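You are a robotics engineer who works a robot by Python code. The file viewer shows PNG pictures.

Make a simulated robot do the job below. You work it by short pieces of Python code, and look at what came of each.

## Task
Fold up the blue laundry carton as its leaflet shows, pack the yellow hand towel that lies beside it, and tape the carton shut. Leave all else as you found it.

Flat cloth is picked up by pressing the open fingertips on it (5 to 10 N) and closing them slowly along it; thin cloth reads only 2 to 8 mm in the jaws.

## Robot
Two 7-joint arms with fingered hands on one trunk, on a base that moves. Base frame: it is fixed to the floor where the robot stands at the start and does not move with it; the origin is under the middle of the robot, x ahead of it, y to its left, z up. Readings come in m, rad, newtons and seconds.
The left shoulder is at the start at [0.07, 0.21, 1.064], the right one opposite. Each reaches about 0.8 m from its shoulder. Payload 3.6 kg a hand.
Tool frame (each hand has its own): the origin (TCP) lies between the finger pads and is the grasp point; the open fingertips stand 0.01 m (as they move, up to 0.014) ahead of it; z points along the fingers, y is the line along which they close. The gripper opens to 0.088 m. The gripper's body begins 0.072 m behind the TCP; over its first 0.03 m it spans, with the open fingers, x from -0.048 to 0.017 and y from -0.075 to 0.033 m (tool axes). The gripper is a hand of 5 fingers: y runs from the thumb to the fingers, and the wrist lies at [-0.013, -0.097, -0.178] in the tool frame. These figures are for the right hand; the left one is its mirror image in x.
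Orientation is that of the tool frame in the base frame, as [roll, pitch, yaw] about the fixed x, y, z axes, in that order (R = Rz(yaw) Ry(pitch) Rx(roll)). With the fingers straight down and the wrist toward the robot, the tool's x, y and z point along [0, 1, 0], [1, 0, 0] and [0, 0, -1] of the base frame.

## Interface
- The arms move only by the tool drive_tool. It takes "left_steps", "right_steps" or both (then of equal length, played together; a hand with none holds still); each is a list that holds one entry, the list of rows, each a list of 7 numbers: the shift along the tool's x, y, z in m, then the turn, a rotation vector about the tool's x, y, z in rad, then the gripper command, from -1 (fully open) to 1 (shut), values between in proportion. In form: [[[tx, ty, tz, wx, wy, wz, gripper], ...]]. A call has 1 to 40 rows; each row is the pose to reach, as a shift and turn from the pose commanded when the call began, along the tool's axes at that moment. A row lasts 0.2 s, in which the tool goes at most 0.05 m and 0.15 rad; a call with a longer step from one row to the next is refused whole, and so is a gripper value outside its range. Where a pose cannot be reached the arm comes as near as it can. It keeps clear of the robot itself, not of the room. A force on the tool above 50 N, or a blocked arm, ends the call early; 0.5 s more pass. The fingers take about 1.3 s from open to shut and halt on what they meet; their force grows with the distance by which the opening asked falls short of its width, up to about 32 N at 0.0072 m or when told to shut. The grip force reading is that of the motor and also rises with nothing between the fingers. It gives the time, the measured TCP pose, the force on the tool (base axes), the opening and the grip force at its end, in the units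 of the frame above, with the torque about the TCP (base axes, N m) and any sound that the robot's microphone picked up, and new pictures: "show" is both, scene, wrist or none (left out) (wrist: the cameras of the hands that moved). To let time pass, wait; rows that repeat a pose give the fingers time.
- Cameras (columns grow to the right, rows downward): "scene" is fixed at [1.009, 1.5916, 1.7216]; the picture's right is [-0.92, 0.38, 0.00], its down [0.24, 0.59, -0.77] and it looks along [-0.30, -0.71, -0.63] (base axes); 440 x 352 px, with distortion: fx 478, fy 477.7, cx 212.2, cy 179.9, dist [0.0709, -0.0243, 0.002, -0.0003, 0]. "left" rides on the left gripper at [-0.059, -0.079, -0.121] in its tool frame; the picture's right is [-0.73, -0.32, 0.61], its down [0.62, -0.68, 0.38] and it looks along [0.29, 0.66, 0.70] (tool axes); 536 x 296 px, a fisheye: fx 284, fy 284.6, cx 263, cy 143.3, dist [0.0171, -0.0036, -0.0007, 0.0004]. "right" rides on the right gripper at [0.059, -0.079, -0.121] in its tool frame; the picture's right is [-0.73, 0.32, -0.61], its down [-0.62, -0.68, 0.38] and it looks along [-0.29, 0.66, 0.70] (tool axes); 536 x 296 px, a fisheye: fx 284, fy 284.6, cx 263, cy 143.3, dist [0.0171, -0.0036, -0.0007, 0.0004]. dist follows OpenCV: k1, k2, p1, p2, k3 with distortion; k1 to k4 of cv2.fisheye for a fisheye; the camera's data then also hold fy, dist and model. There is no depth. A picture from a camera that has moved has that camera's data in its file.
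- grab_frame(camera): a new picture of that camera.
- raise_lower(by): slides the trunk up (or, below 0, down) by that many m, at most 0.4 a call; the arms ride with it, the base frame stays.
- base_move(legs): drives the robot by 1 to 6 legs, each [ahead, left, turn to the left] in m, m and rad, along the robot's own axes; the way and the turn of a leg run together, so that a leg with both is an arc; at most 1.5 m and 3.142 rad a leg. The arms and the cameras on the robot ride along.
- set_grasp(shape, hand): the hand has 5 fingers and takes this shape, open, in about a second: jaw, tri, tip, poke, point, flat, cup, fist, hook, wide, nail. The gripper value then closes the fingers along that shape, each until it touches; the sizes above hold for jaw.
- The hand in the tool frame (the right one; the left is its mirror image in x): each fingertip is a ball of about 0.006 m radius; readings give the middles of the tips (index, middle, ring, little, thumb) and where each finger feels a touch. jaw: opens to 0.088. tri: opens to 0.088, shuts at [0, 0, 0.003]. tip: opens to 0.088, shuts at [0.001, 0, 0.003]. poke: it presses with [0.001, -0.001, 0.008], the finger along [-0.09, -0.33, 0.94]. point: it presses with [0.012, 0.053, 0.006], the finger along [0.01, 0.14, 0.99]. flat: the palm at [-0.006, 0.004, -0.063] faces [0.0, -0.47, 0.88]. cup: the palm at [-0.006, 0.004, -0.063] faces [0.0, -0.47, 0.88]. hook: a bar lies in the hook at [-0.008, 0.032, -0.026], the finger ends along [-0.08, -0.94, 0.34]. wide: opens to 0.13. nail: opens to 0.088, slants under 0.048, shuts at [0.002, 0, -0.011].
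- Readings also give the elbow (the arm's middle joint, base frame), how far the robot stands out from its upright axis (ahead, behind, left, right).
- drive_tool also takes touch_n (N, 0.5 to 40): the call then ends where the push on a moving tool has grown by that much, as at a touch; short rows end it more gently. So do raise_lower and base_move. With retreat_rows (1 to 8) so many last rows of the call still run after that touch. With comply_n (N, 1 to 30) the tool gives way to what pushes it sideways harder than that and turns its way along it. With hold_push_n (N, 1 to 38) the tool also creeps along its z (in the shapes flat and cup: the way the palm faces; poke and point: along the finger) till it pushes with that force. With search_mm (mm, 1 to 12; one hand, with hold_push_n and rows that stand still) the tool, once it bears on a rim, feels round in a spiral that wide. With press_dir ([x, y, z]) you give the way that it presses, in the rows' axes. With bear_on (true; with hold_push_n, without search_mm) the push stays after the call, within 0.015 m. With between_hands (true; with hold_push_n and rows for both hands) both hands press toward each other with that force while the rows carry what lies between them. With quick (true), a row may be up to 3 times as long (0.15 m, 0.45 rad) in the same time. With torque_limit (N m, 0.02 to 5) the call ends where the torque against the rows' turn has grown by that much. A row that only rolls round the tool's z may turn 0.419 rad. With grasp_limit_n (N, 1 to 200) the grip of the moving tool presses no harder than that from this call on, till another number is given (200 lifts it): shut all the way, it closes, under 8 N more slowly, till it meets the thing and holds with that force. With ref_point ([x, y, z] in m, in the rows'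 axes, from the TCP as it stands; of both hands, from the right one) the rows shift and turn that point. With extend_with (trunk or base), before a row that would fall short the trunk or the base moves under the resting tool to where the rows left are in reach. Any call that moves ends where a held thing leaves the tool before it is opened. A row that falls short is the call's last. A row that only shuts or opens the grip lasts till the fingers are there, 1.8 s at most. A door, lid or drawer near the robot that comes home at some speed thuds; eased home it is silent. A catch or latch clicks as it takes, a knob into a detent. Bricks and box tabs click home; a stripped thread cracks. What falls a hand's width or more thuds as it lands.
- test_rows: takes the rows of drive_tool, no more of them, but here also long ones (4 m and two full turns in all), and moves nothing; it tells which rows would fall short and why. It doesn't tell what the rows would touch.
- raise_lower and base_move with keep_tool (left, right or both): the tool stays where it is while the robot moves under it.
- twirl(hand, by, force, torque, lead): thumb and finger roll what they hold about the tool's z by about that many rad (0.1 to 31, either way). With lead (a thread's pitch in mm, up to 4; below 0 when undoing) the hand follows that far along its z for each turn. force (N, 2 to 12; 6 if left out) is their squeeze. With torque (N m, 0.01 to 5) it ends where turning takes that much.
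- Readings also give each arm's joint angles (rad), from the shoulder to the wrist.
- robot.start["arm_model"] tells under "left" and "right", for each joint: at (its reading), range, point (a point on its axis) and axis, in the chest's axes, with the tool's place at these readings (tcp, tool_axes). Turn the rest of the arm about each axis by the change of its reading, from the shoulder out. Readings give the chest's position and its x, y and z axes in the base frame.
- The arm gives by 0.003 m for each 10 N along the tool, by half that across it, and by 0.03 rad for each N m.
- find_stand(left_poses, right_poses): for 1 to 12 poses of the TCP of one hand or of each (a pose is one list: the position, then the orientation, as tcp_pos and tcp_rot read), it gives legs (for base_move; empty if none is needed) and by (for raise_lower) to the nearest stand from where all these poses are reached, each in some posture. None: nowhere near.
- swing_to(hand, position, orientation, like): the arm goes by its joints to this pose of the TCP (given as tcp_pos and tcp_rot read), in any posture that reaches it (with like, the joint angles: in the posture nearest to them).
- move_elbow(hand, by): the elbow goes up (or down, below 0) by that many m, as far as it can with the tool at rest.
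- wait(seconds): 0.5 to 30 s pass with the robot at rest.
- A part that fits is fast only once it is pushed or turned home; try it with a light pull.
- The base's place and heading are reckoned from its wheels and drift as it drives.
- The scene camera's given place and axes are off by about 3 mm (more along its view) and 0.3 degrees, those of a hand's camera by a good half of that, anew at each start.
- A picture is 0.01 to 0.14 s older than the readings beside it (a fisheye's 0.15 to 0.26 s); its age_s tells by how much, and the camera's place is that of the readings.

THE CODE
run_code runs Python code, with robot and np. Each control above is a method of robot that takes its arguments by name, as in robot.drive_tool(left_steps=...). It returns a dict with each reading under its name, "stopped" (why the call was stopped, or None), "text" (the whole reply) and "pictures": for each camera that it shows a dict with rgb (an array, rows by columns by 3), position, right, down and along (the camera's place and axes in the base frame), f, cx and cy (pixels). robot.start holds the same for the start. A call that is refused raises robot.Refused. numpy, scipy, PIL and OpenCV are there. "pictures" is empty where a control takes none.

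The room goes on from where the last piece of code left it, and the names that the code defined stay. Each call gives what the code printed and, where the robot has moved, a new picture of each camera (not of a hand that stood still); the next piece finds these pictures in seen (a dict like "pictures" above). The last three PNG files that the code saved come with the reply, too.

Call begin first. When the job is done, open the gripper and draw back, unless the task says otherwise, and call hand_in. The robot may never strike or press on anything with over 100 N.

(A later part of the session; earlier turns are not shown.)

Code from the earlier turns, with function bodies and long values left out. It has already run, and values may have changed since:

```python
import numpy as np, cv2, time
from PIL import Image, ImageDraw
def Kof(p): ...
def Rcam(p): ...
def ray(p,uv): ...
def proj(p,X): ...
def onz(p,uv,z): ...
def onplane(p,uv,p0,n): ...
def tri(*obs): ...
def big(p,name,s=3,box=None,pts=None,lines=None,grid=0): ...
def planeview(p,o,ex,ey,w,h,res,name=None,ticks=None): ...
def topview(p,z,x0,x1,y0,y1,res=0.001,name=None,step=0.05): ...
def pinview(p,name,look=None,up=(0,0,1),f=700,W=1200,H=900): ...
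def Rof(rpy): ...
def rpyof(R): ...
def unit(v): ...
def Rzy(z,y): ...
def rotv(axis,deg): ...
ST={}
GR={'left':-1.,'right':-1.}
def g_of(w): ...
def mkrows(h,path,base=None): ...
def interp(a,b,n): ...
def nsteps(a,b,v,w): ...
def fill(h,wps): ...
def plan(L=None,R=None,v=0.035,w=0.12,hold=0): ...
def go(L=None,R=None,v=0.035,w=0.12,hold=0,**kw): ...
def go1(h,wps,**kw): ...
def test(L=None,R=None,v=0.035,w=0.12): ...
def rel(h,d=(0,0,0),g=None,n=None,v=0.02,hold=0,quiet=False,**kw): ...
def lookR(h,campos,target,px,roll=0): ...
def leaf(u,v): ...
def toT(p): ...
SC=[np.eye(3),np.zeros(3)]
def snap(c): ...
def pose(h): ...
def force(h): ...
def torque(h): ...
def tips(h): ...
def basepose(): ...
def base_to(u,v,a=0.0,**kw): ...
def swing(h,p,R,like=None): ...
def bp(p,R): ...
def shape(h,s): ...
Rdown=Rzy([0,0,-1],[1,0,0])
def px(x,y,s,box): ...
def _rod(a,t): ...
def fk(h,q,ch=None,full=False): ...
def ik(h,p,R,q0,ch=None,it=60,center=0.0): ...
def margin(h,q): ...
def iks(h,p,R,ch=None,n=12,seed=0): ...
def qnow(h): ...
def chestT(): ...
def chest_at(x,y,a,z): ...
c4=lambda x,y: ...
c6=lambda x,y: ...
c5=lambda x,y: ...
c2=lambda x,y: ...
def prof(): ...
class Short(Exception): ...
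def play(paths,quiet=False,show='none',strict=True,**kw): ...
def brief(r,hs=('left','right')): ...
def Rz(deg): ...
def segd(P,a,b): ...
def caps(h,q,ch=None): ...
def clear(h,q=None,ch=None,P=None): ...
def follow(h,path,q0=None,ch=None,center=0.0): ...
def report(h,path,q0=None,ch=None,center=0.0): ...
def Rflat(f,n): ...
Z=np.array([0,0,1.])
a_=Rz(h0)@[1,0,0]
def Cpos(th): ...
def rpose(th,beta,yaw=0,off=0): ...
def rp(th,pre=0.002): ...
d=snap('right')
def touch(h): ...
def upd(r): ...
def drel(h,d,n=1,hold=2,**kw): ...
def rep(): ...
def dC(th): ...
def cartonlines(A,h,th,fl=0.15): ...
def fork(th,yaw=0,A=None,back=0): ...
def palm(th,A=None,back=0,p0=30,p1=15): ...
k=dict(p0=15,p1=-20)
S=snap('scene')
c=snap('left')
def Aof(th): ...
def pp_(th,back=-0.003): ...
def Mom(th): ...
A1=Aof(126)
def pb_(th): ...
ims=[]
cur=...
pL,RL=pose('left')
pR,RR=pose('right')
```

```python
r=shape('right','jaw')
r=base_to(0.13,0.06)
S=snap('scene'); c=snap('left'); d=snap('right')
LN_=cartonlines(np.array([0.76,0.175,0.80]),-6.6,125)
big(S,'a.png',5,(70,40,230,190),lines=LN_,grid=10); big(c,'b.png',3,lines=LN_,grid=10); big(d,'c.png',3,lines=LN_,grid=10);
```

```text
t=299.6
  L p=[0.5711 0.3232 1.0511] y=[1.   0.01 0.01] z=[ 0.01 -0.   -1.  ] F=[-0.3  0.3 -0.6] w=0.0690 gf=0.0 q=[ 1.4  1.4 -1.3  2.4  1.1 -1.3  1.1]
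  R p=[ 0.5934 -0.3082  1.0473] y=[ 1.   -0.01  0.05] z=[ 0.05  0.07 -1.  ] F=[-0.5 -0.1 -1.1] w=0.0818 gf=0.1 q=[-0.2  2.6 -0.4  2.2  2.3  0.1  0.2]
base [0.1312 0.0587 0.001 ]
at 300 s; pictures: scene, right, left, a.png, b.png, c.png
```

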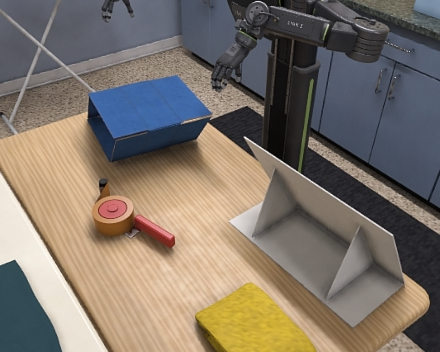

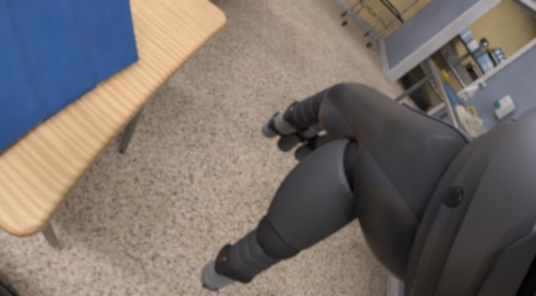

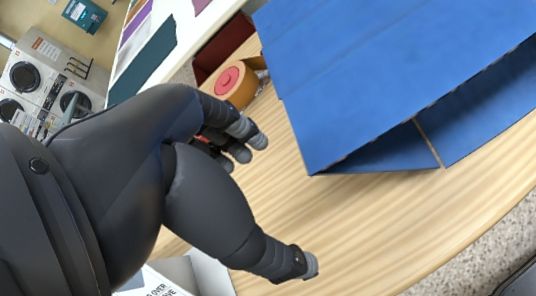

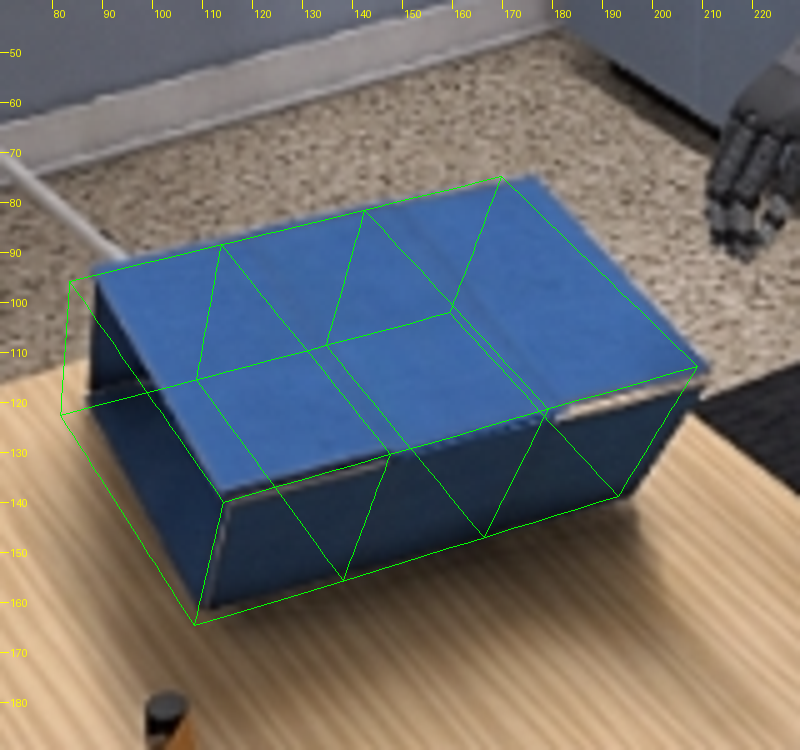

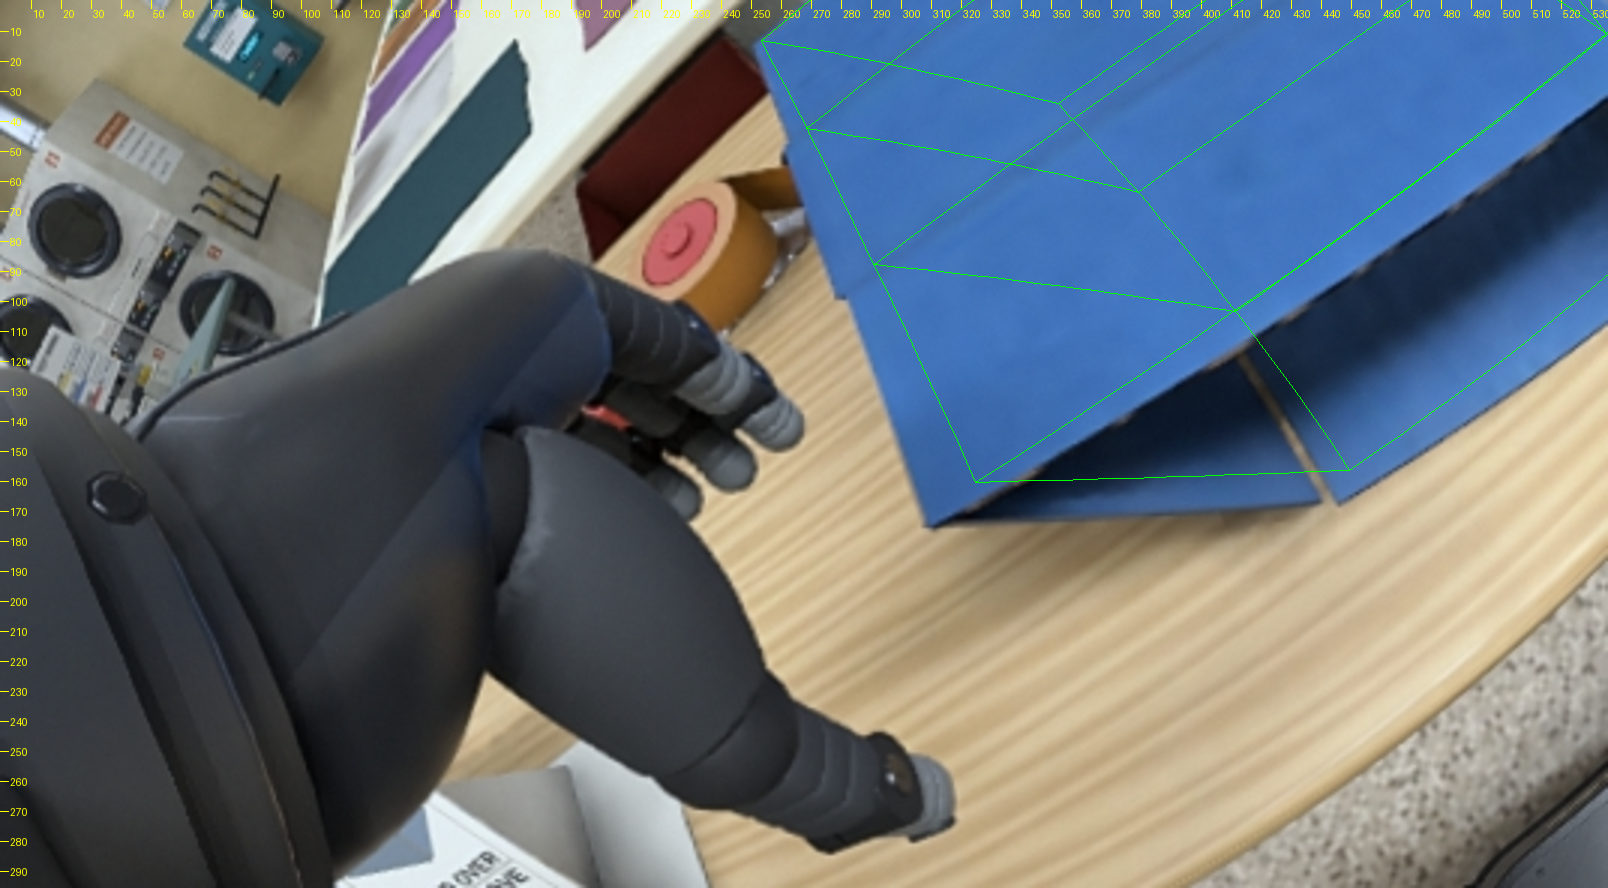

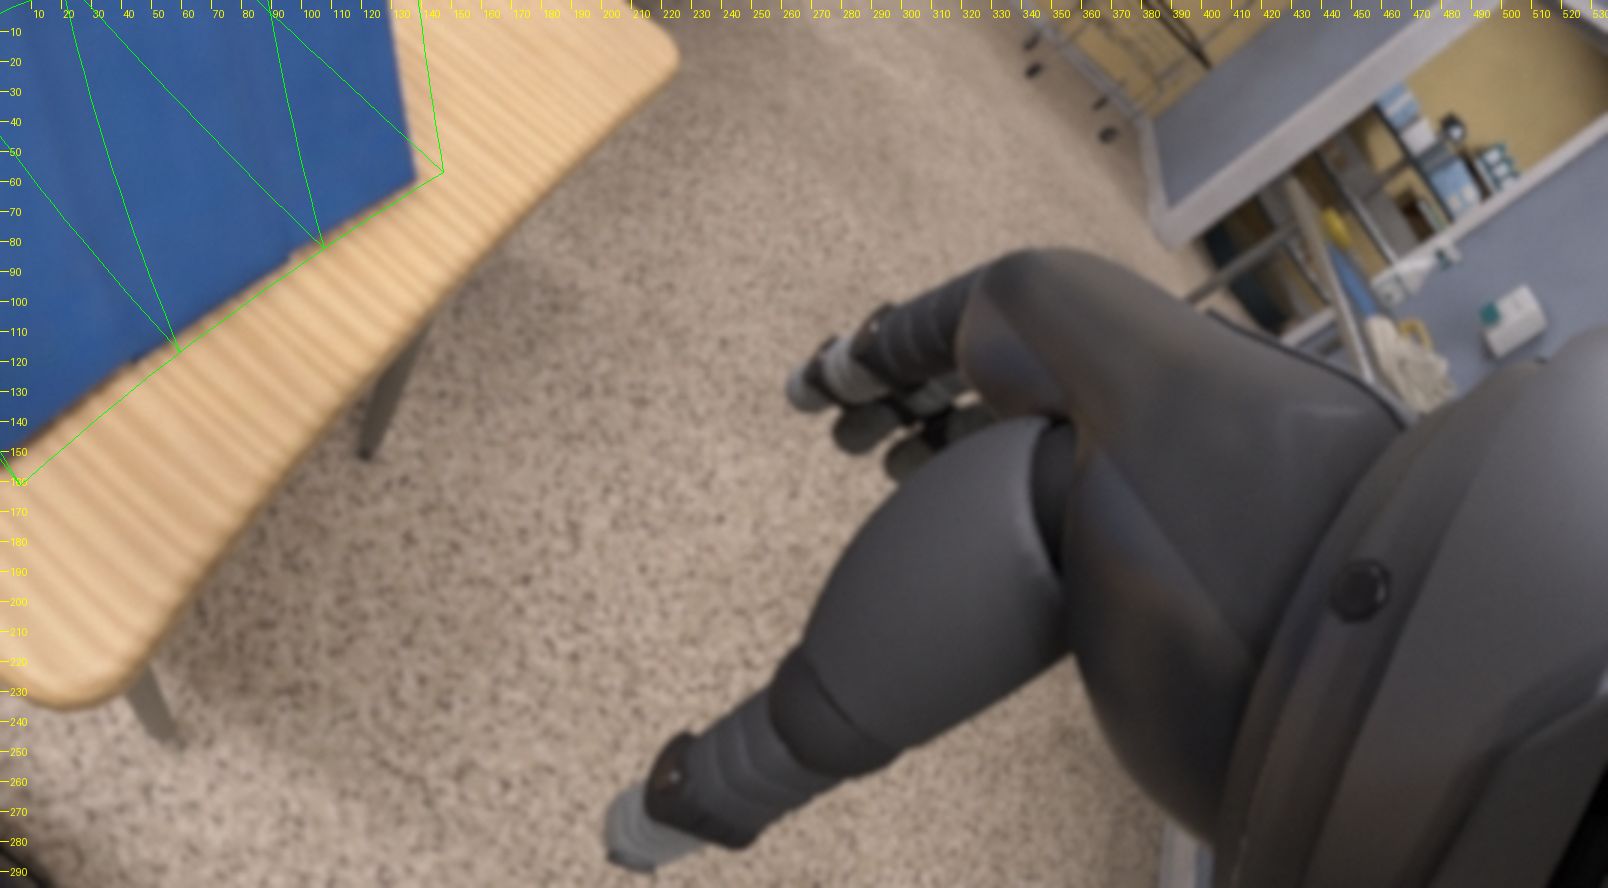

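```python
from scipy.optimize import least_squares
def tubept(x,v,s):
    A=np.array([x[0],x[1],0.8015]); a=Rz(x[2])@[1,0,0]; e=Rz(x[2])@[0,-1,0]; t=np.radians(x[3]); w=0.2*(np.cos(t)*e+np.sin(t)*Z)
    return dict(A=A,B=A+0.28*e,C=A+0.28*e+w,D=A+w)[v]+s*a
obs=[(c,px(927,526,3,(0,0)),'D',-.15),(c,px(1330,503,3,(0,0)),'A',-.15),(c,px(753,42,3,(0,0)),'D',.15),(c,px(836,298,3,(0,0)),'D',-.05),(c,px(783,152,3,(0,0)),'D',.05),
(d,px(417,178,3,(0,0)),'B',.15),(d,px(291,256,3,(0,0)),'B',.05),(d,px(130,362,3,(0,0)),'B',-.05)]
obsS=[(S,px(x,y,5,(70,40)),v,s) for x,y,v,s in[(97,265,'C',.15),(537,175,'C',-.15),(711,368,'D',-.15),(222,492,'D',.15),(210,607,'A',.15),(630,497,'A',-.15),(88,398,'B',.15)]]
for O in (obs,obsS):
    f=lambda x:np.concatenate([proj(p,tubept(x,v,s))-uv for p,uv,v,s in O])
    o=least_squares(f,[0.75,0.175,-8,125]); print(o.x,np.abs(o.fun).max())
```

```text
[  0.7534   0.1862  -9.1596 126.2484] 3.290467883961119
[  0.749    0.1732  -9.8518 125.6184] 1.1290733727261397
at 300 s; pictures: none, as the robot has not moved
```

```python
SC[1][:]=[0.004,0.012,0]
h0=-9.3; a_=Rz(h0)@[1,0,0]; e_=Rz(h0)@[0,-1,0]; A0=np.array([0.753,0.186,0.80]); B0=A0+0.28*e_
RLs=Rzy(e_,a_); RRs=Rzy(-e_,a_)
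RRb=rotv(a_,-22)@RRs; print(RRb.T)
def lpush(th,back=0,s=0.16):
    t=np.radians(th); return A0+s*(np.cos(t)*e_+np.sin(t)*Z)-(0.011+back)*e_+0.005*Z,RLs,-0.5
WL=[(np.array([0.68,0.38,1.05]),Rz(-20)@rotv([1,0,0],-45)@Rdown,-0.5),lpush(126,0.04)]
WR=[(B0+0.10*e_+0.14*Z,RRb,-0.5),(B0+0.008*e_+0.04*Z,RRb)]
ch=None
for h,W in (('left',WL+[lpush(t) for t in (126,110,90)]),('right',WR)):
    o=report(h,plan(**{h[0].upper():W})[h],center=0.3); test(**{h[0].upper():W})
# quarter turn
def turnposes(c0,c1,hd0,hd1,ph0,ph1,n,hw=0.151,lift=0.05):
    L=[];R=[]
    for i in range(n+1):
        s=i/n; Q=Rz(hd0+(hd1-hd0)*s)@rotv([0,1,0],ph0+(ph1-ph0)*s); c=c0+(c1-c0)*s+lift*np.sin(np.pi*s)*Z
        L.append((c+Q@[0,hw,0],Q@Rzy([0,-1,0],[1,0,0]),-0.5)); R.append((c-Q@[0,hw,0],Q@Rzy([0,1,0],[1,0,0]),-0.5))
    return L,R
c0=A0+0.14*e_+0.10*Z
L_,R_=turnposes(c0,np.array([0.68,0.06,0.96]),h0,0,0,90,12)
b=basepose()
for zc in (1.12,1.2,1.28):
  for xb in (0.13,0.2):
    ch=chest_at(xb,b[1],0,zc); print(zc,xb)
    report('left',L_,q0=np.array([0.3,0.8,-0.4,1.5,1.5,-0.5,0]),ch=ch,center=0.3); report('right',R_,q0=np.array([0.3,0.8,-0.4,1.5,1.5,-0.5,0]),ch=ch,center=0.3)
```

```text
[[ 0.0605  0.3697  0.9272]
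 [ 0.9869 -0.1616  0.    ]
 [ 0.1498  0.915  -0.3746]]
left maxerr 0.008 0.021 minmargin 0.03 leaf -0.013 qend [ 0.55  0.38 -0.2   1.12  1.98 -1.08  0.05]
21 rows: left hand would fall short: row 14, 15, 16, 17 (row 14: joint 5, 6 at its end (1 is at the shoulder); short by 0.013 m and 0.052 rad; another posture of the arm reaches the last pose; with extend_with the robot looks for a place from which the rows are in reach)
left fingertips at the last pose, as now bent (base frame): [[0.732, 0.36, 0.968], [0.732, 0.36, 0.954], [0.732, 0.362, 0.94], [0.73, 0.375, 0.928], [0.649, 0.356, 0.963]]
right maxerr 0.000 0.000 minmargin 0.08 leaf 0.684 qend [ 0.16  0.43 -0.18  1.48  1.53 -0.66  0.15]
14 rows: right hand would fall short: row 8, 9, 10, 11, 12, 13, 14 (row 8: joint 1, 5 at its end (1 is at the shoulder); short by 0.02 m and 0.122 rad; another posture of the arm reaches the last pose; with extend_with the robot looks for a place from which the rows are in reach)
right fingertips at the last pose, as now bent (base frame): [[0.76, 0.072, 0.846], [0.76, 0.067, 0.831], [0.762, 0.059, 0.82], [0.758, 0.04, 0.813], [0.66, 0.062, 0.841]]
1.12 0.13
left maxerr 0.000 0.000 minmargin 0.22 leaf 0.131 qend [ 1.21  0.94 -1.24  1.47  2.22 -1.19  1.9 ]
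right maxerr 0.000 0.000 minmargin 0.22 leaf 0.669 qend [ 1.21  0.94 -1.23  1.47  2.22 -1.2   1.9 ]
1.12 0.2
left maxerr 0.000 0.000 minmargin 0.32 leaf 0.125 qend [ 1.07  1.13 -1.14  1.81  2.18 -1.1   2.  ]
right maxerr 0.000 0.000 minmargin 0.31 leaf 0.669 qend [ 1.06  1.13 -1.13  1.8   2.18 -1.1   2.  ]
1.2 0.13
left maxerr 0.000 0.000 minmargin 0.19 leaf 0.134 qend [ 1.01  0.87 -1.15  1.37  2.14 -1.16  1.77]
right maxerr 0.000 0.000 minmargin 0.25 leaf 0.669 qend [ 1.01  0.87 -1.15  1.37  2.14 -1.16  1.77]
1.2 0.2
left maxerr 0.000 0.000 minmargin 0.32 leaf 0.132 qend [ 0.83  1.05 -1.05  1.71  2.08 -1.06  1.87]
right maxerr 0.000 0.000 minmargin 0.35 leaf 0.669 qend [ 0.82  1.05 -1.04  1.71  2.08 -1.06  1.87]
1.28 0.13
left maxerr 0.033 0.025 minmargin 0.13 leaf 0.134 qend [ 0.85  0.75 -1.08  1.19  2.07 -1.16  1.61]
right maxerr 0.000 0.000 minmargin 0.25 leaf 0.669 qend [ 0.85  0.75 -1.08  1.18  2.07 -1.16  1.6 ]
1.28 0.2
left maxerr 0.000 0.000 minmargin 0.17 leaf 0.134 qend [ 0.65  0.94 -0.98  1.55  2.01 -1.04  1.71]
right maxerr 0.000 0.000 minmargin 0.36 leaf 0.669 qend [ 0.65  0.93 -0.97  1.55  2.01 -1.05  1.71]
at 302 s; pictures: scene
```

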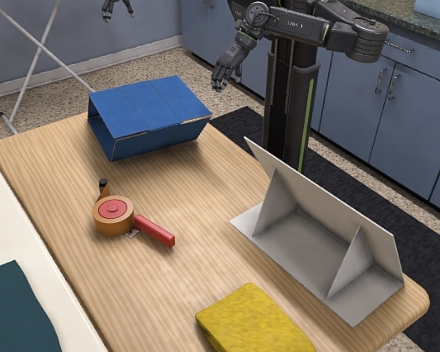

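```python
r=base_to(0.18,0.06)
pr=B0+0.13*e_+0.17*Z
q,e1,e2=ik('right',pr,RRb,[0.3,0.7,-0.3,1.5,1.6,-0.8,0.1],center=0.3); print(q,e1,e2)
r=go(R=[([0.66,-0.30,1.05],None)])
r=swing('right',pr,RRb,like=q)
RLp=Rz(h0)@Rdown
def lpush(th,back=0):
    t=np.radians(th); return A0+0.2*(np.cos(t)*e_+np.sin(t)*Z)-(0.014+back)*e_-0.03*Z,RLp,-0.7
r=go(R=[(B0+0.03*e_+0.05*Z,RRb,-0.5),(B0+0.005*e_+0.04*Z,RRb)]); print(tips('right'))
W=[(lpush(126,0.03)[0]+0.1*Z,RLp,-0.7),lpush(126,0.02)]
report('left',plan(L=W)['left'],center=0.3)
r=go(L=W); print(clear('left'))
```

```text
t=305.9
  L p=[0.6188 0.3249 1.0502] y=[1.   0.   0.01] z=[ 0.01 -0.   -1.  ] F=[ 0.1  0.8 -0.3] w=0.0690 gf=0.0 q=[ 1.4  1.4 -1.3  2.4  1.1 -1.3  1.1]
  R p=[ 0.6403 -0.3053  1.0491] y=[ 1.   -0.01  0.05] z=[ 0.05  0.08 -1.  ] F=[ 0.8  0.6 -0.7] w=0.0818 gf=0.0 q=[-0.2  2.6 -0.4  2.2  2.3  0.1  0.2]
base [0.1809 0.0617 0.006 ]
[-0.1226  0.8021  0.184   1.8589  1.7478 -0.8034  0.3767] 5.2008446796604164e-05 0.00019791034152237793
t=306.9
  R p=[ 0.6609 -0.3003  1.0487] y=[ 1.   -0.01  0.05] z=[ 0.05  0.08 -1.  ] F=[-0.2  1.   0.1] w=0.0818 gf=0.1 q=[-0.2  2.6 -0.4  2.2  2.4  0.1  0.2]
t=309.9
  R p=[ 0.6863 -0.2196  0.97  ] y=[ 0.99 -0.16 -0.  ] z=[ 0.15  0.91 -0.38] F=[0.5 0.3 0.4] w=0.0818 gf=0.1 q=[-0.1  0.9  0.1  1.9  1.9 -0.7  0.4]
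t=311.7
  R p=[ 0.707  -0.0934  0.8393] y=[ 0.99 -0.16  0.  ] z=[ 0.15  0.92 -0.37] F=[ 0.1  0.5 -0.5] w=0.0682 gf=0.0 q=[ 0.   0.6 -0.3  1.7  1.6 -0.5  0.2]
[[ 0.7457 -0.0952  0.8428]
 [ 0.7453 -0.1     0.8299]
 [ 0.7445 -0.1087  0.8178]
 [ 0.7414 -0.1249  0.8122]
 [ 0.6691 -0.0853  0.8381]]
left maxerr 0.000 0.000 minmargin 0.16 leaf 0.153 qend [ 1.25  1.06 -1.41  1.75  1.   -0.93  0.67]
t=314.0
  L p=[0.7775 0.3338 0.9297] y=[ 0.99 -0.16  0.  ] z=[ 0.  0. -1.] F=[0.7 0.8 0.2] w=0.0731 gf=0.2 q=[ 1.2  1.1 -1.4  1.7  1.  -0.9  0.7]
0.152
at 314 s; pictures: scene, right, left
```

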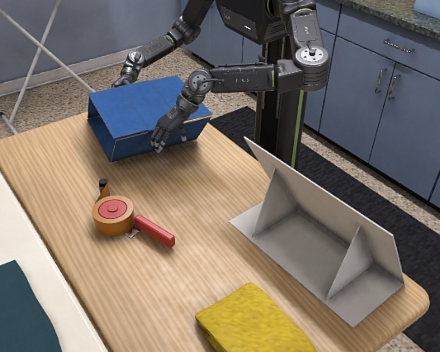

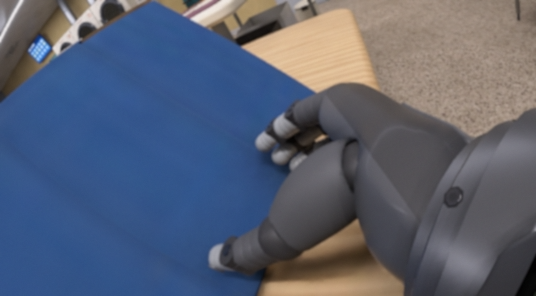

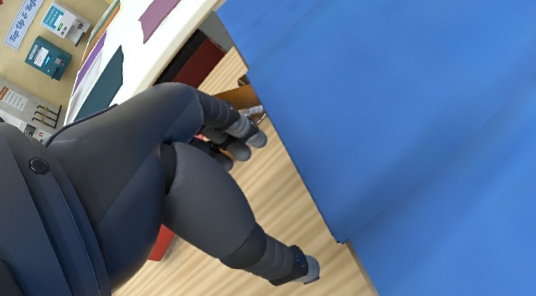

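```python
for ths in ([126,126,124,122,120,118,116,114,112,110],[108,106,104,102,100,98,96,94,92,92]):
    r=play({'left':[lpush(t) for t in ths]},quiet=True,touch_n=6); rep()
r=upd(robot.wait(seconds=1)); rep()
S=snap('scene'); c=snap('left'); d=snap('right')
LN_=cartonlines(A0,h0,90)
big(S,'a.png',5,(70,40,230,190),lines=LN_,grid=10); big(c,'b.png',2,lines=LN_); 
```

```text
[ 0.7067 -0.0933  0.8394] FL [ 0.2 -0.3  0.1] FR [0.5 0.3 0.5] [] [] None
[ 0.7067 -0.0935  0.8394] FL [ 0.   0.1 -1.5] FR [ 0.7 -0.8  0.1] [[0.751, -0.09, 0.843]] [[0.792, 0.186, 1.002]] None
[ 0.7067 -0.0938  0.8395] FL [ 0.6 -0.4  0.7] FR [ 0.1 -1.2  0.6] [[0.749, -0.088, 0.843]] [[0.791, 0.186, 1.002]] None
at 323 s; pictures: scene, left, a.png, b.png
```

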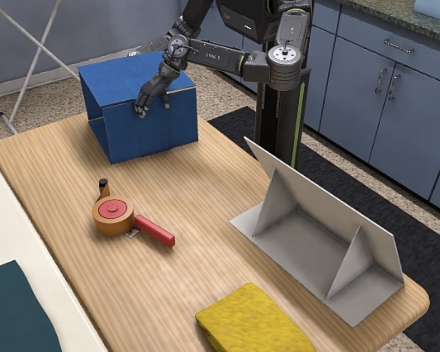

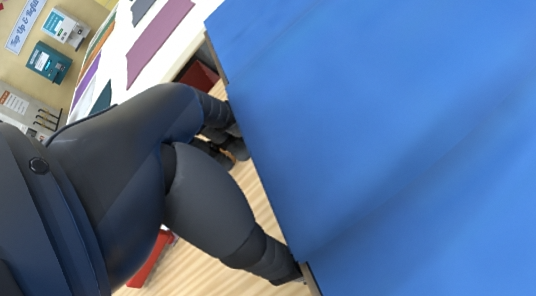

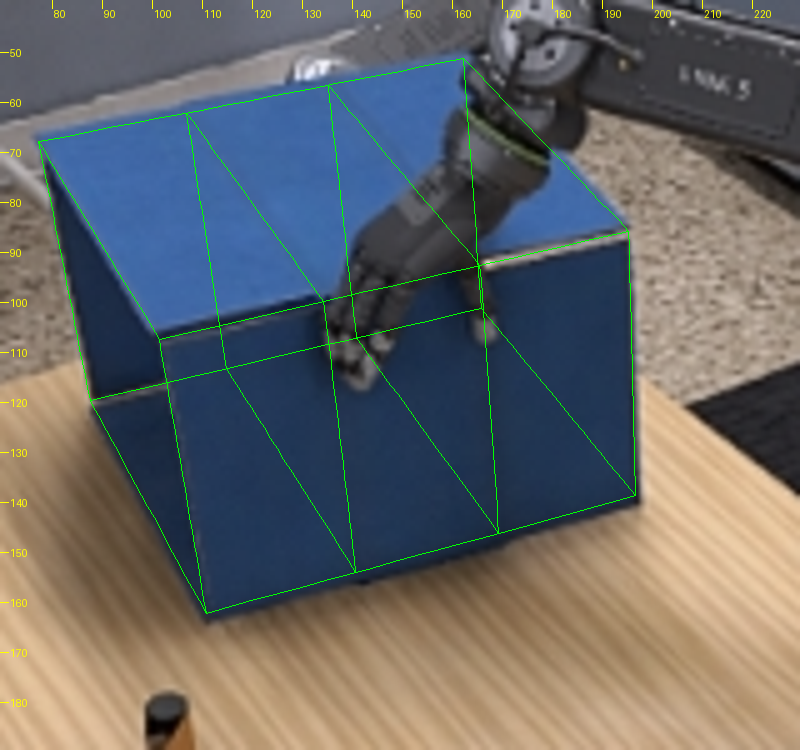

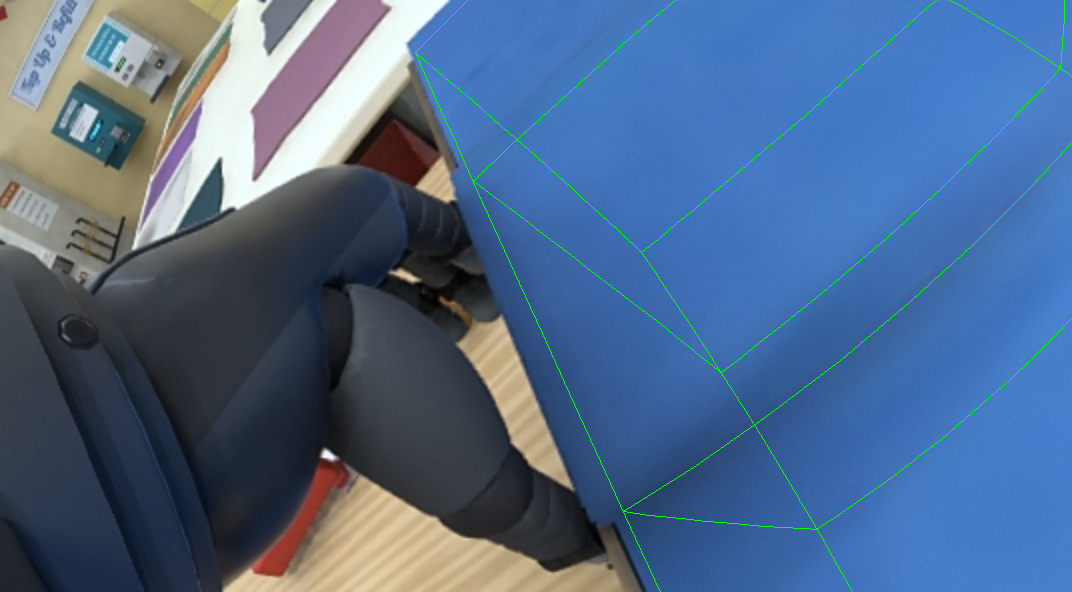

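```python
c0=A0+0.14*e_+0.1015*Z
pL,RL=pose('left'); pR,RR=pose('right')
WL=[(pL-0.03*e_,RL),(c0-0.19*e_+0.04*Z,rotv(a_,-50)@RLp),(c0-0.175*e_,RLs,-0.5)]
print(WL[1][1].T)
WR=[(pR+0.02*e_,RR),(c0+0.18*e_-0.02*Z,RRb),(c0+0.175*e_,RRs,-0.5)]
report('left',plan(L=WL)['left'],center=0.3); test(L=WL,R=WR);
```

```text
[[ 0.1039  0.6343 -0.766 ]
 [ 0.9869 -0.1616 -0.    ]
 [-0.1238 -0.756  -0.6428]]
left maxerr 0.000 0.000 minmargin 0.28 leaf 0.107 qend [ 0.39  0.4  -0.16  1.12  2.05 -1.13 -0.11]
15 rows: every row is in reach
left fingertips at the last pose, as now bent (base frame): [[0.734, 0.385, 0.906], [0.734, 0.385, 0.892], [0.734, 0.387, 0.878], [0.733, 0.401, 0.865], [0.647, 0.381, 0.901]]
right fingertips at the last pose, as now bent (base frame): [[0.752, 0.041, 0.907], [0.752, 0.04, 0.892], [0.754, 0.037, 0.879], [0.754, 0.024, 0.867], [0.674, 0.036, 0.902]]
at 323 s; pictures: scene
```

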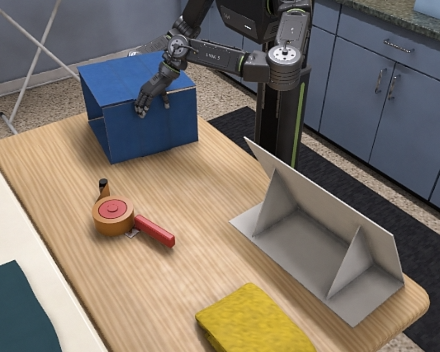

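```python
r=go(L=WL,R=WR); print(clear('left'))
r=upd(robot.wait(seconds=3))
S=snap('scene'); c=snap('left'); d=snap('right')
LN_=cartonlines(A0+0.0015*Z,h0,90)
big(S,'a.png',5,(70,40,230,190),lines=LN_,grid=10); Image.fromarray(np.vstack([np.array(big(x,None,2,lines=LN_)) for x in (c,d)])).save('b.png')
```

```text
t=327.4
  L p=[0.7599 0.2212 0.9013] y=[ 0.99 -0.17 -0.  ] z=[-0.17 -0.99  0.  ] F=[ 0.5  0.3 -0.4] w=0.0635 gf=0.1 q=[ 0.5  0.6 -0.6  1.1  2.5 -1.  -0.3]
  R p=[ 0.7036 -0.1265  0.901 ] y=[ 0.99 -0.17 -0.  ] z=[0.17 0.99 0.  ] F=[ 0.4 -0.2 -0.4] w=0.0669 gf=0.1 q=[-0.   0.4 -0.   1.6  2.  -0.7 -0. ]
  left_touch: [[-0.0083, 0.0405, 0.0092], -, -, -, -]
0.103
at 330 s; pictures: scene, right, left, a.png, b.png
```

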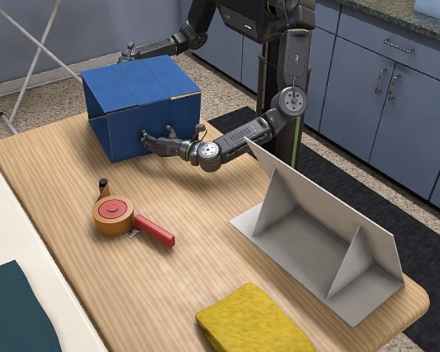

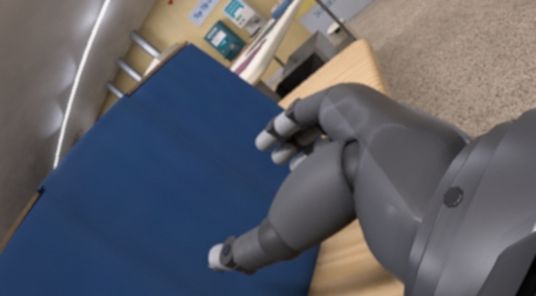

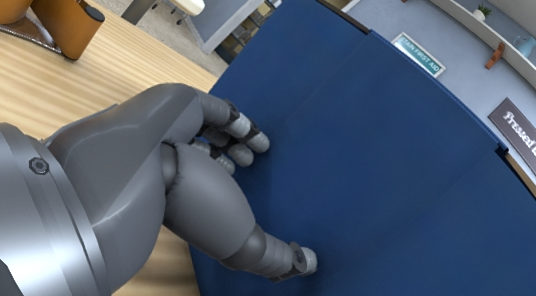

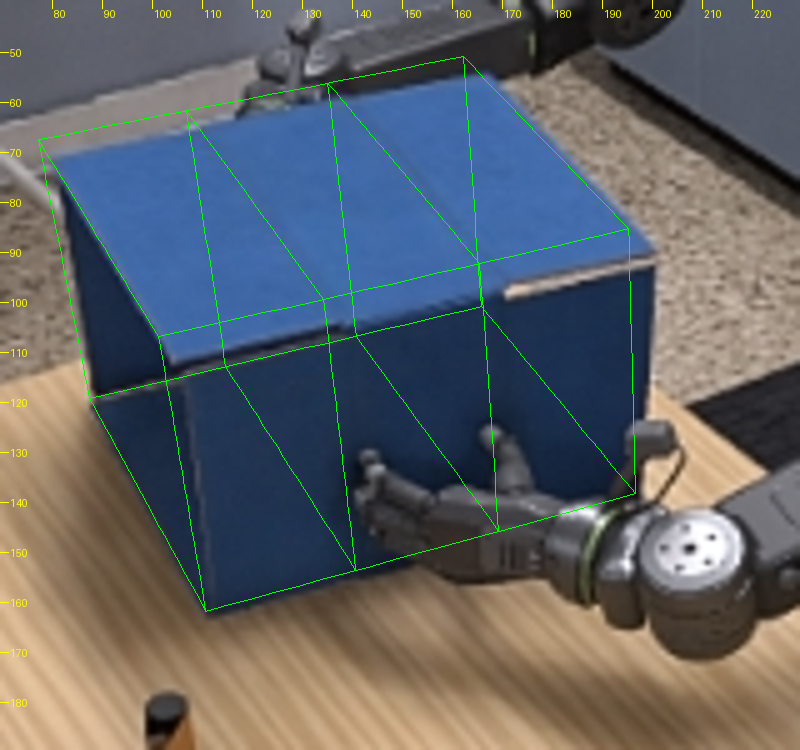

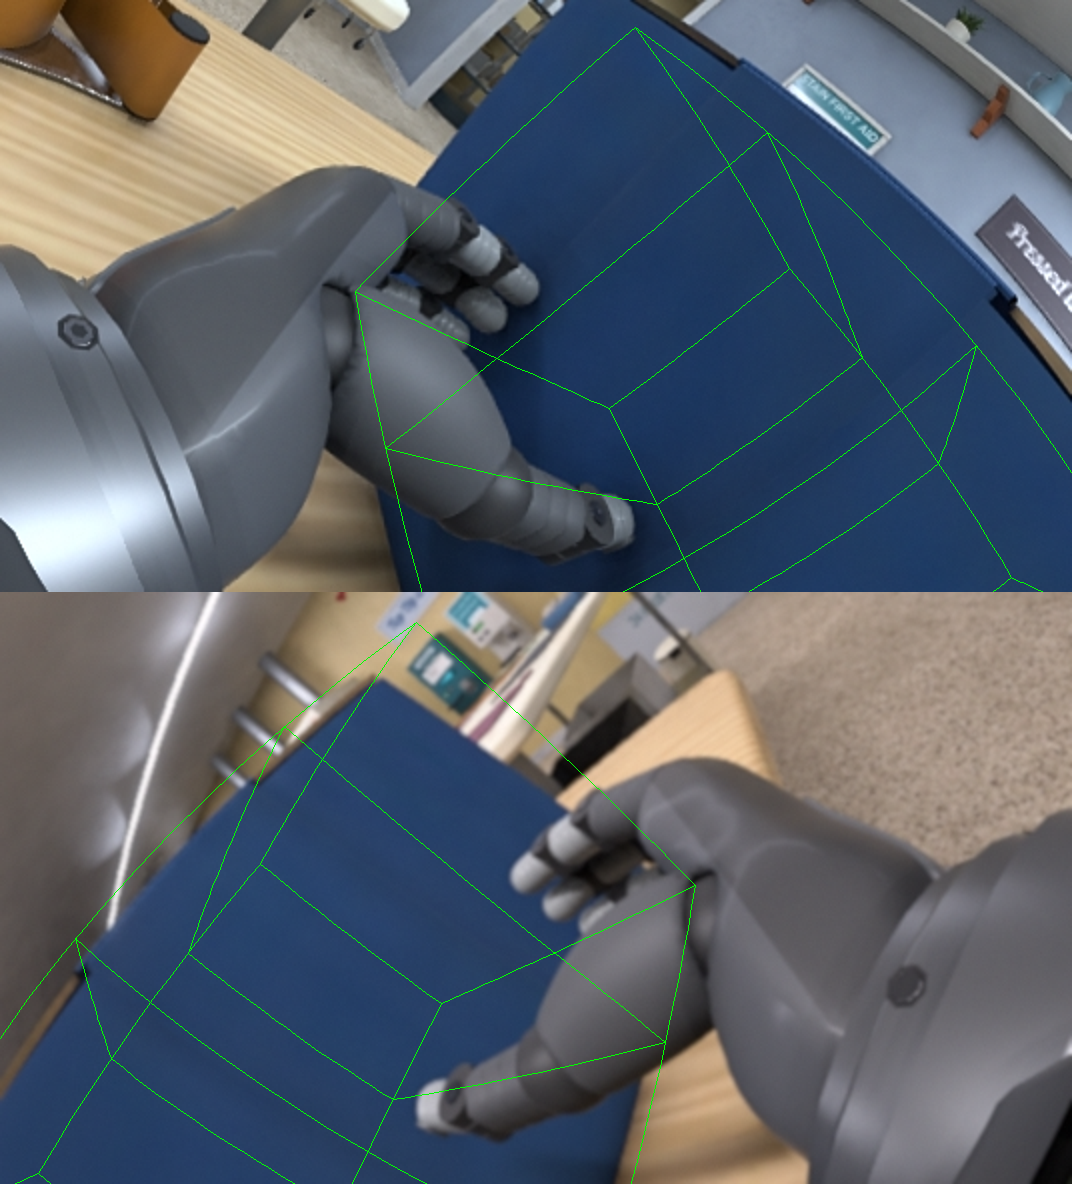

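```python
def drel2(dl,dr,n=1,hold=2,**kw):
    a={}
    for h,d in (('left',dl),('right',dr)):
        R=pose(h)[1]; d=R.T@np.array(d,float)
        rows=[[*map(float,d*i/n),0,0,0,GR[h]] for i in range(1,n+1)]; rows+=[rows[-1]]*hold; a[h+'_steps']=[rows]
    return upd(robot.drive_tool(**a,show='none',**kw))
def rep():
    tr=[t for t in touch('right') if t]; tl=[t for t in touch('left') if t]
    print('L',pose('left')[0].round(3),force('left').round(1),tl,'\n R',pose('right')[0].round(3),force('right').round(1),tr,ST['stopped'] or '')
r=drel2(0.02*e_+0.004*Z,-0.02*e_+0.004*Z,n=8); rep()
for i in range(8):
    if (force('right')@e_-force('left')@e_)/2>7: break
    r=drel2(0.0015*e_,-0.0015*e_); rep()
```

```text
L [0.758 0.201 0.904] [1.  0.3 0.4] [] 
 R [ 0.707 -0.106  0.905] [ 0.4  0.3 -0.4] [] 
L [0.756 0.2   0.905] [-0.   0.7  0. ] [[0.795, 0.184, 0.912]] 
 R [ 0.707 -0.105  0.907] [-0.4 -0.6  0.3] [] 
L [0.757 0.2   0.904] [0.2 3.6 0.2] [[0.796, 0.186, 0.913], [0.711, 0.199, 0.908]] 
 R [ 0.707 -0.104  0.906] [-0.7 -3.5  0.7] [[0.748, -0.102, 0.894]] 
L [0.757 0.2   0.904] [0.  4.6 0. ] [[0.791, 0.186, 0.912], [0.721, 0.197, 0.907]] 
 R [ 0.708 -0.104  0.906] [-1.5 -5.6  0.9] [[0.749, -0.102, 0.895], [0.664, -0.088, 0.901]] 
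L [0.757 0.201 0.904] [ 2.  10.6  0.7] [[0.791, 0.186, 0.913], [0.723, 0.196, 0.907]] 
 R [ 0.708 -0.104  0.906] [ -0.6 -10.6   2. ] [[0.748, -0.101, 0.894], [0.667, -0.088, 0.901]]
at 338 s; pictures: scene, right, left
```

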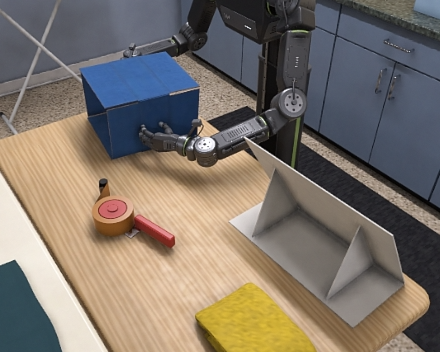

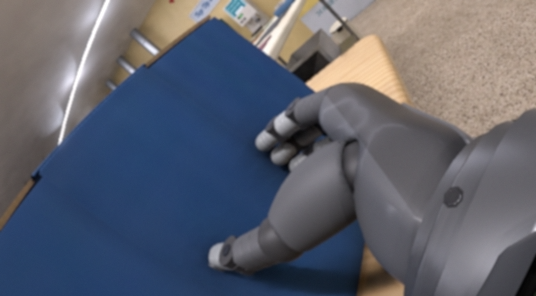

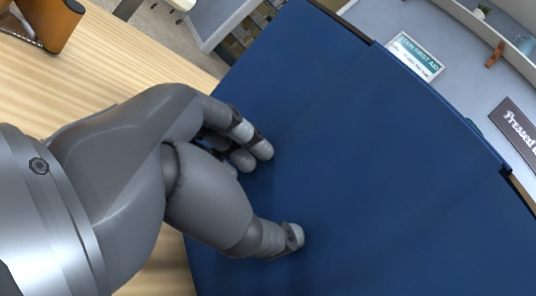

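```python
def carry(keys,c,v=0.02,w=0.09):
    """keys: list of (centre, Q world rotation from now)"""
    P={h:pose(h) for h in('left','right')}; cur=(np.array(c),np.eye(3),0); seq=[]
    for cc,Q in keys:
        nx=(np.array(cc,float),Q,0); seq+=interp(cur,nx,nsteps(cur,nx,v,w)); cur=nx
    return {h:[(cc+Q@(P[h][0]-c),Q@P[h][1],GR[h]) for cc,Q,_ in seq] for h in P}
def testp(paths):
    n=len(next(iter(paths.values()))); idx=sorted(set(np.linspace(0,n-1,min(n,40)).round().astype(int)))
    t=robot.test_rows(**{h+'_steps':[mkrows(h,[paths[h][i] for i in idx])] for h in paths})['text']
    print(n,'rows:',t.split('\n')[0] if 'every row' in t else t); return 'every row' in t
cm=(pose('left')[0]+pose('right')[0])/2
Qh=Rz(-h0)
paths=carry([(cm+[0,0,0.03],np.eye(3)),([0.70,0.06,1.005],Qh),([0.70,0.06,1.005],rotv([0,1,0],90)@Qh),([0.70,0.06,0.97],rotv([0,1,0],90)@Qh)],cm)
testp(paths); report('left',paths['left']);
```

```text
26 rows: every row is in reach
left maxerr 0.000 0.000 minmargin 0.38 leaf 0.120 qend [ 1.15  1.07 -1.39  1.66  2.26 -0.98  1.79]
at 338 s; pictures: scene
```

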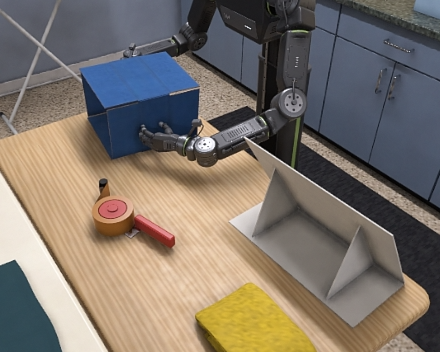

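```python
paths=carry([(cm+[0,0,0.03],np.eye(3)),([0.70,0.06,1.005],Qh)],cm,v=0.012)
r=play(paths,hold_push_n=10,between_hands=True); rep()
big(snap('scene'),'a.png',4,(50,0,250,190));
```

```text
t=340.3
  L p=[0.7002 0.2113 1.0052] y=[ 1.   -0.   -0.01] z=[-0. -1. -0.] F=[-0.3 10.5 -0.1] w=0.0637 gf=2.2 q=[ 0.2  0.9 -0.4  1.9  2.4 -0.4  0. ]
  R p=[ 0.7008 -0.094   1.0053] y=[ 1. -0. -0.] z=[ 0.    1.   -0.01] F=[ 0.8 -9.9 -0.6] w=0.0633 gf=0.0 q=[ 0.1  0.6 -0.1  1.9  1.9 -0.7  0.4]
  left_touch: [[-0.0068, 0.0374, 0.0089], [0.0077, 0.0374, 0.0091], -, -, [-0.0021, -0.0433, 0.0082]]
  right_touch: [-, [-0.0112, 0.0386, 0.0101], -, -, [0.0004, -0.0445, 0.0096]]
L [0.7   0.211 1.005] [-0.3 10.5 -0.1] [[0.738, 0.202, 1.012], [0.738, 0.202, 0.997], [0.657, 0.203, 1.008]] 
 R [ 0.701 -0.094  1.005] [ 0.8 -9.9 -0.6] [[0.739, -0.084, 0.994], [0.656, -0.084, 1.006]]
at 340 s; pictures: scene, right, left, a.png
```

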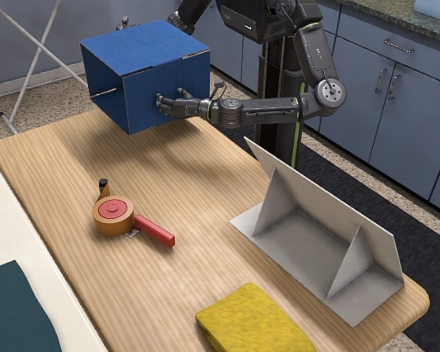

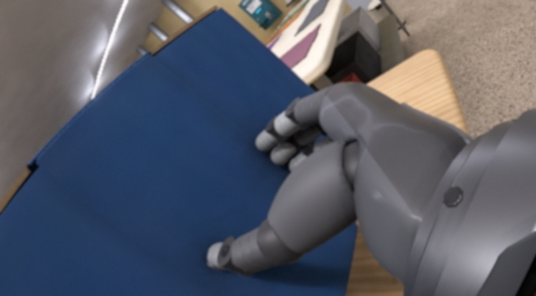

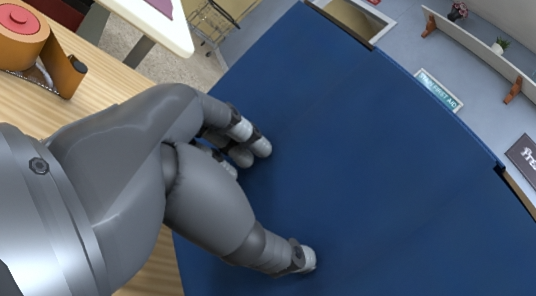

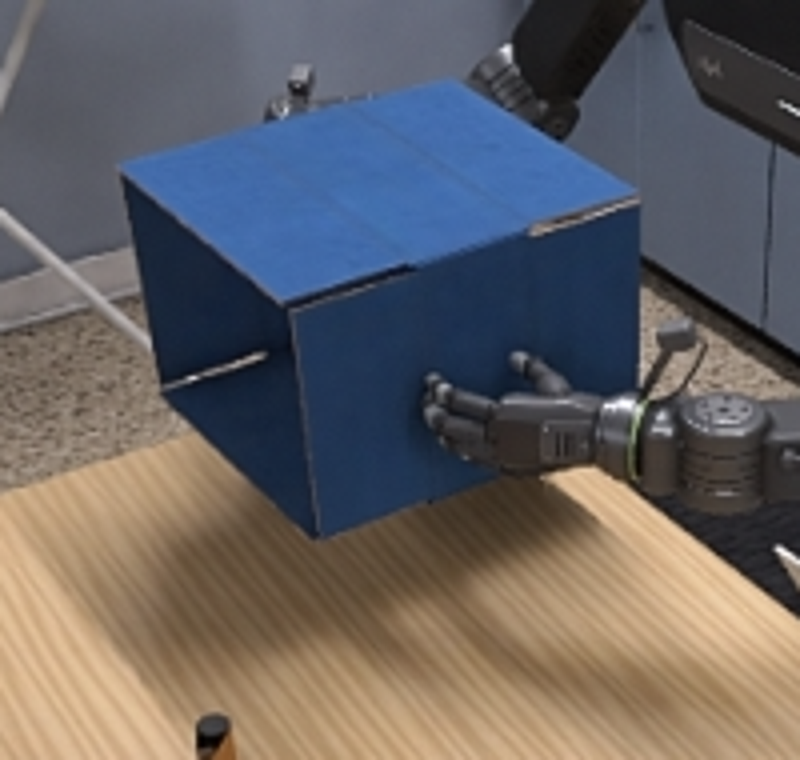

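```python
cm=(pose('left')[0]+pose('right')[0])/2
Q=rotv([0,1,0],90)
paths=carry([([0.70,0.06,1.005],Q),([0.70,0.06,0.968],Q)],cm,v=0.012,w=0.08)
r=play(paths,hold_push_n=10,between_hands=True); rep()
S=snap('scene')
def boxlines(c,h,zs,th=90,L=0.28,W=0.20):
    a=Rz(h)@[1,0,0]; l=Rz(h)@[0,1,0]; a2=Rz(h+th-90)@[1,0,0]
    V=[np.array([c[0],c[1],0])+sx*W/2*a2+sy*L/2*l for sx,sy in((-1,1),(-1,-1),(1,-1),(1,1))]; out=[]
    for i in range(4):
        for z in zs: out.append((V[i]+z*Z,V[(i+1)%4]+z*Z))
        out.append((V[i]+zs[0]*Z,V[i]+zs[-1]*Z))
    return out
big(S,'a.png',4,(50,0,250,190),lines=boxlines([0.70,0.06],0,[0.818,0.918,1.018,1.118]));
```

```text
t=345.7
  L p=[0.7001 0.2137 0.9674] y=[-0. -0. -1.] z=[-0. -1.  0.] F=[ 0.6 10.4  0. ] w=0.0647 gf=1.2 q=[ 1.1  1.  -1.3  1.6  2.2 -1.   1.8]
  R p=[ 0.7002 -0.091   0.9676] y=[-0. -0. -1.] z=[-0.01  1.   -0.  ] F=[ 0.2 -9.7  0. ] w=0.0621 gf=0.9 q=[ 0.6  0.9 -0.6  1.6  1.9 -1.3  2. ]
  left_touch: [[-0.0082, 0.0392, 0.0087], [0.0076, 0.0406, 0.0094], -, -, [-0.003, -0.0436, 0.0082]]
  right_touch: [[0.0053, 0.0356, 0.0099], [-0.0129, 0.0385, 0.0094], -, -, [-0.0034, -0.0428, 0.0088]]
L [0.7   0.214 0.967] [ 0.6 10.4  0. ] [[0.708, 0.205, 0.928], [0.692, 0.204, 0.927], [0.703, 0.206, 1.011]] 
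 R [ 0.7   -0.091  0.968] [ 0.2 -9.7  0. ] [[0.705, -0.081, 0.932], [0.687, -0.082, 0.929], [0.697, -0.082, 1.01]]
at 346 s; pictures: scene, right, left, a.png
```

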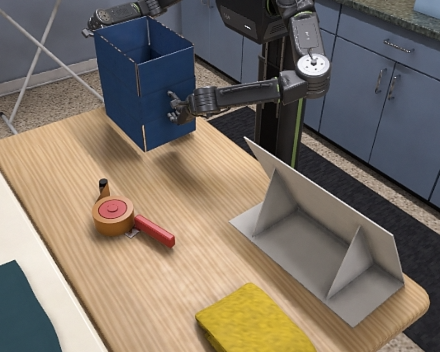

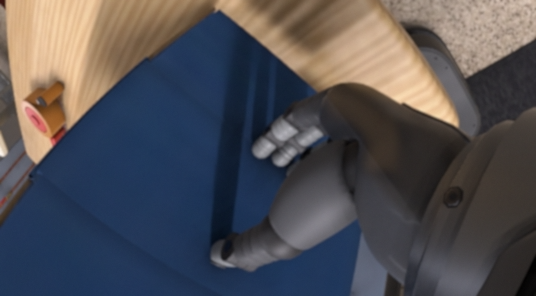

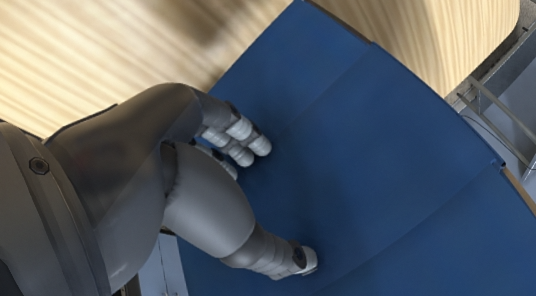

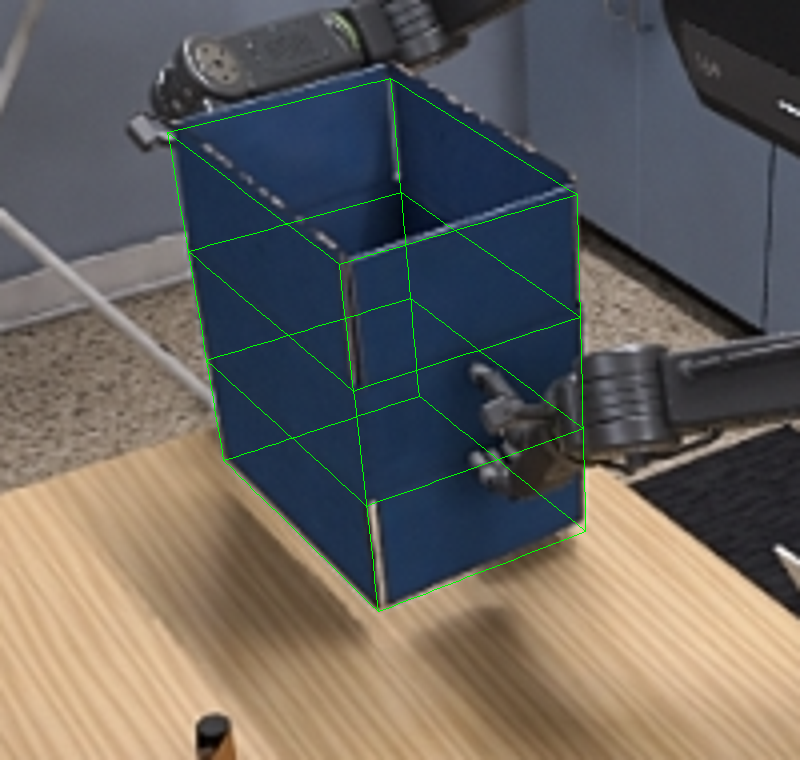

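```python
r=drel2(-0.012*Z,-0.012*Z,n=3)
for i in range(8):
    fz=force('left')[2]+force('right')[2]; print(pose('left')[0][2].round(4),fz.round(1))
    if fz>2.0: break
    r=drel2(-0.0025*Z,-0.0025*Z)
r=drel2([0,0.006,0],[0,-0.006,0],n=3); r=drel2([0,0.03,0],[0,-0.03,0],n=3); rep()
r=upd(robot.wait(seconds=3))
S=snap('scene')
big(S,'a.png',4,(50,0,250,190),lines=boxlines([0.70,0.06],0,[0.8,0.9,1.0,1.1]));
```

```text
0.9544 -0.3
0.9543 -0.8
0.9504 -0.4
0.9491 -0.9
0.9456 -0.6
0.9437 -0.1
0.9415 2.7
L [0.7   0.243 0.942] [ 0.3 -1.3 -0.1] [] 
 R [ 0.699 -0.123  0.941] [-1.2 -0.  -0.1] []
at 361 s; pictures: scene, right, left, a.png
```

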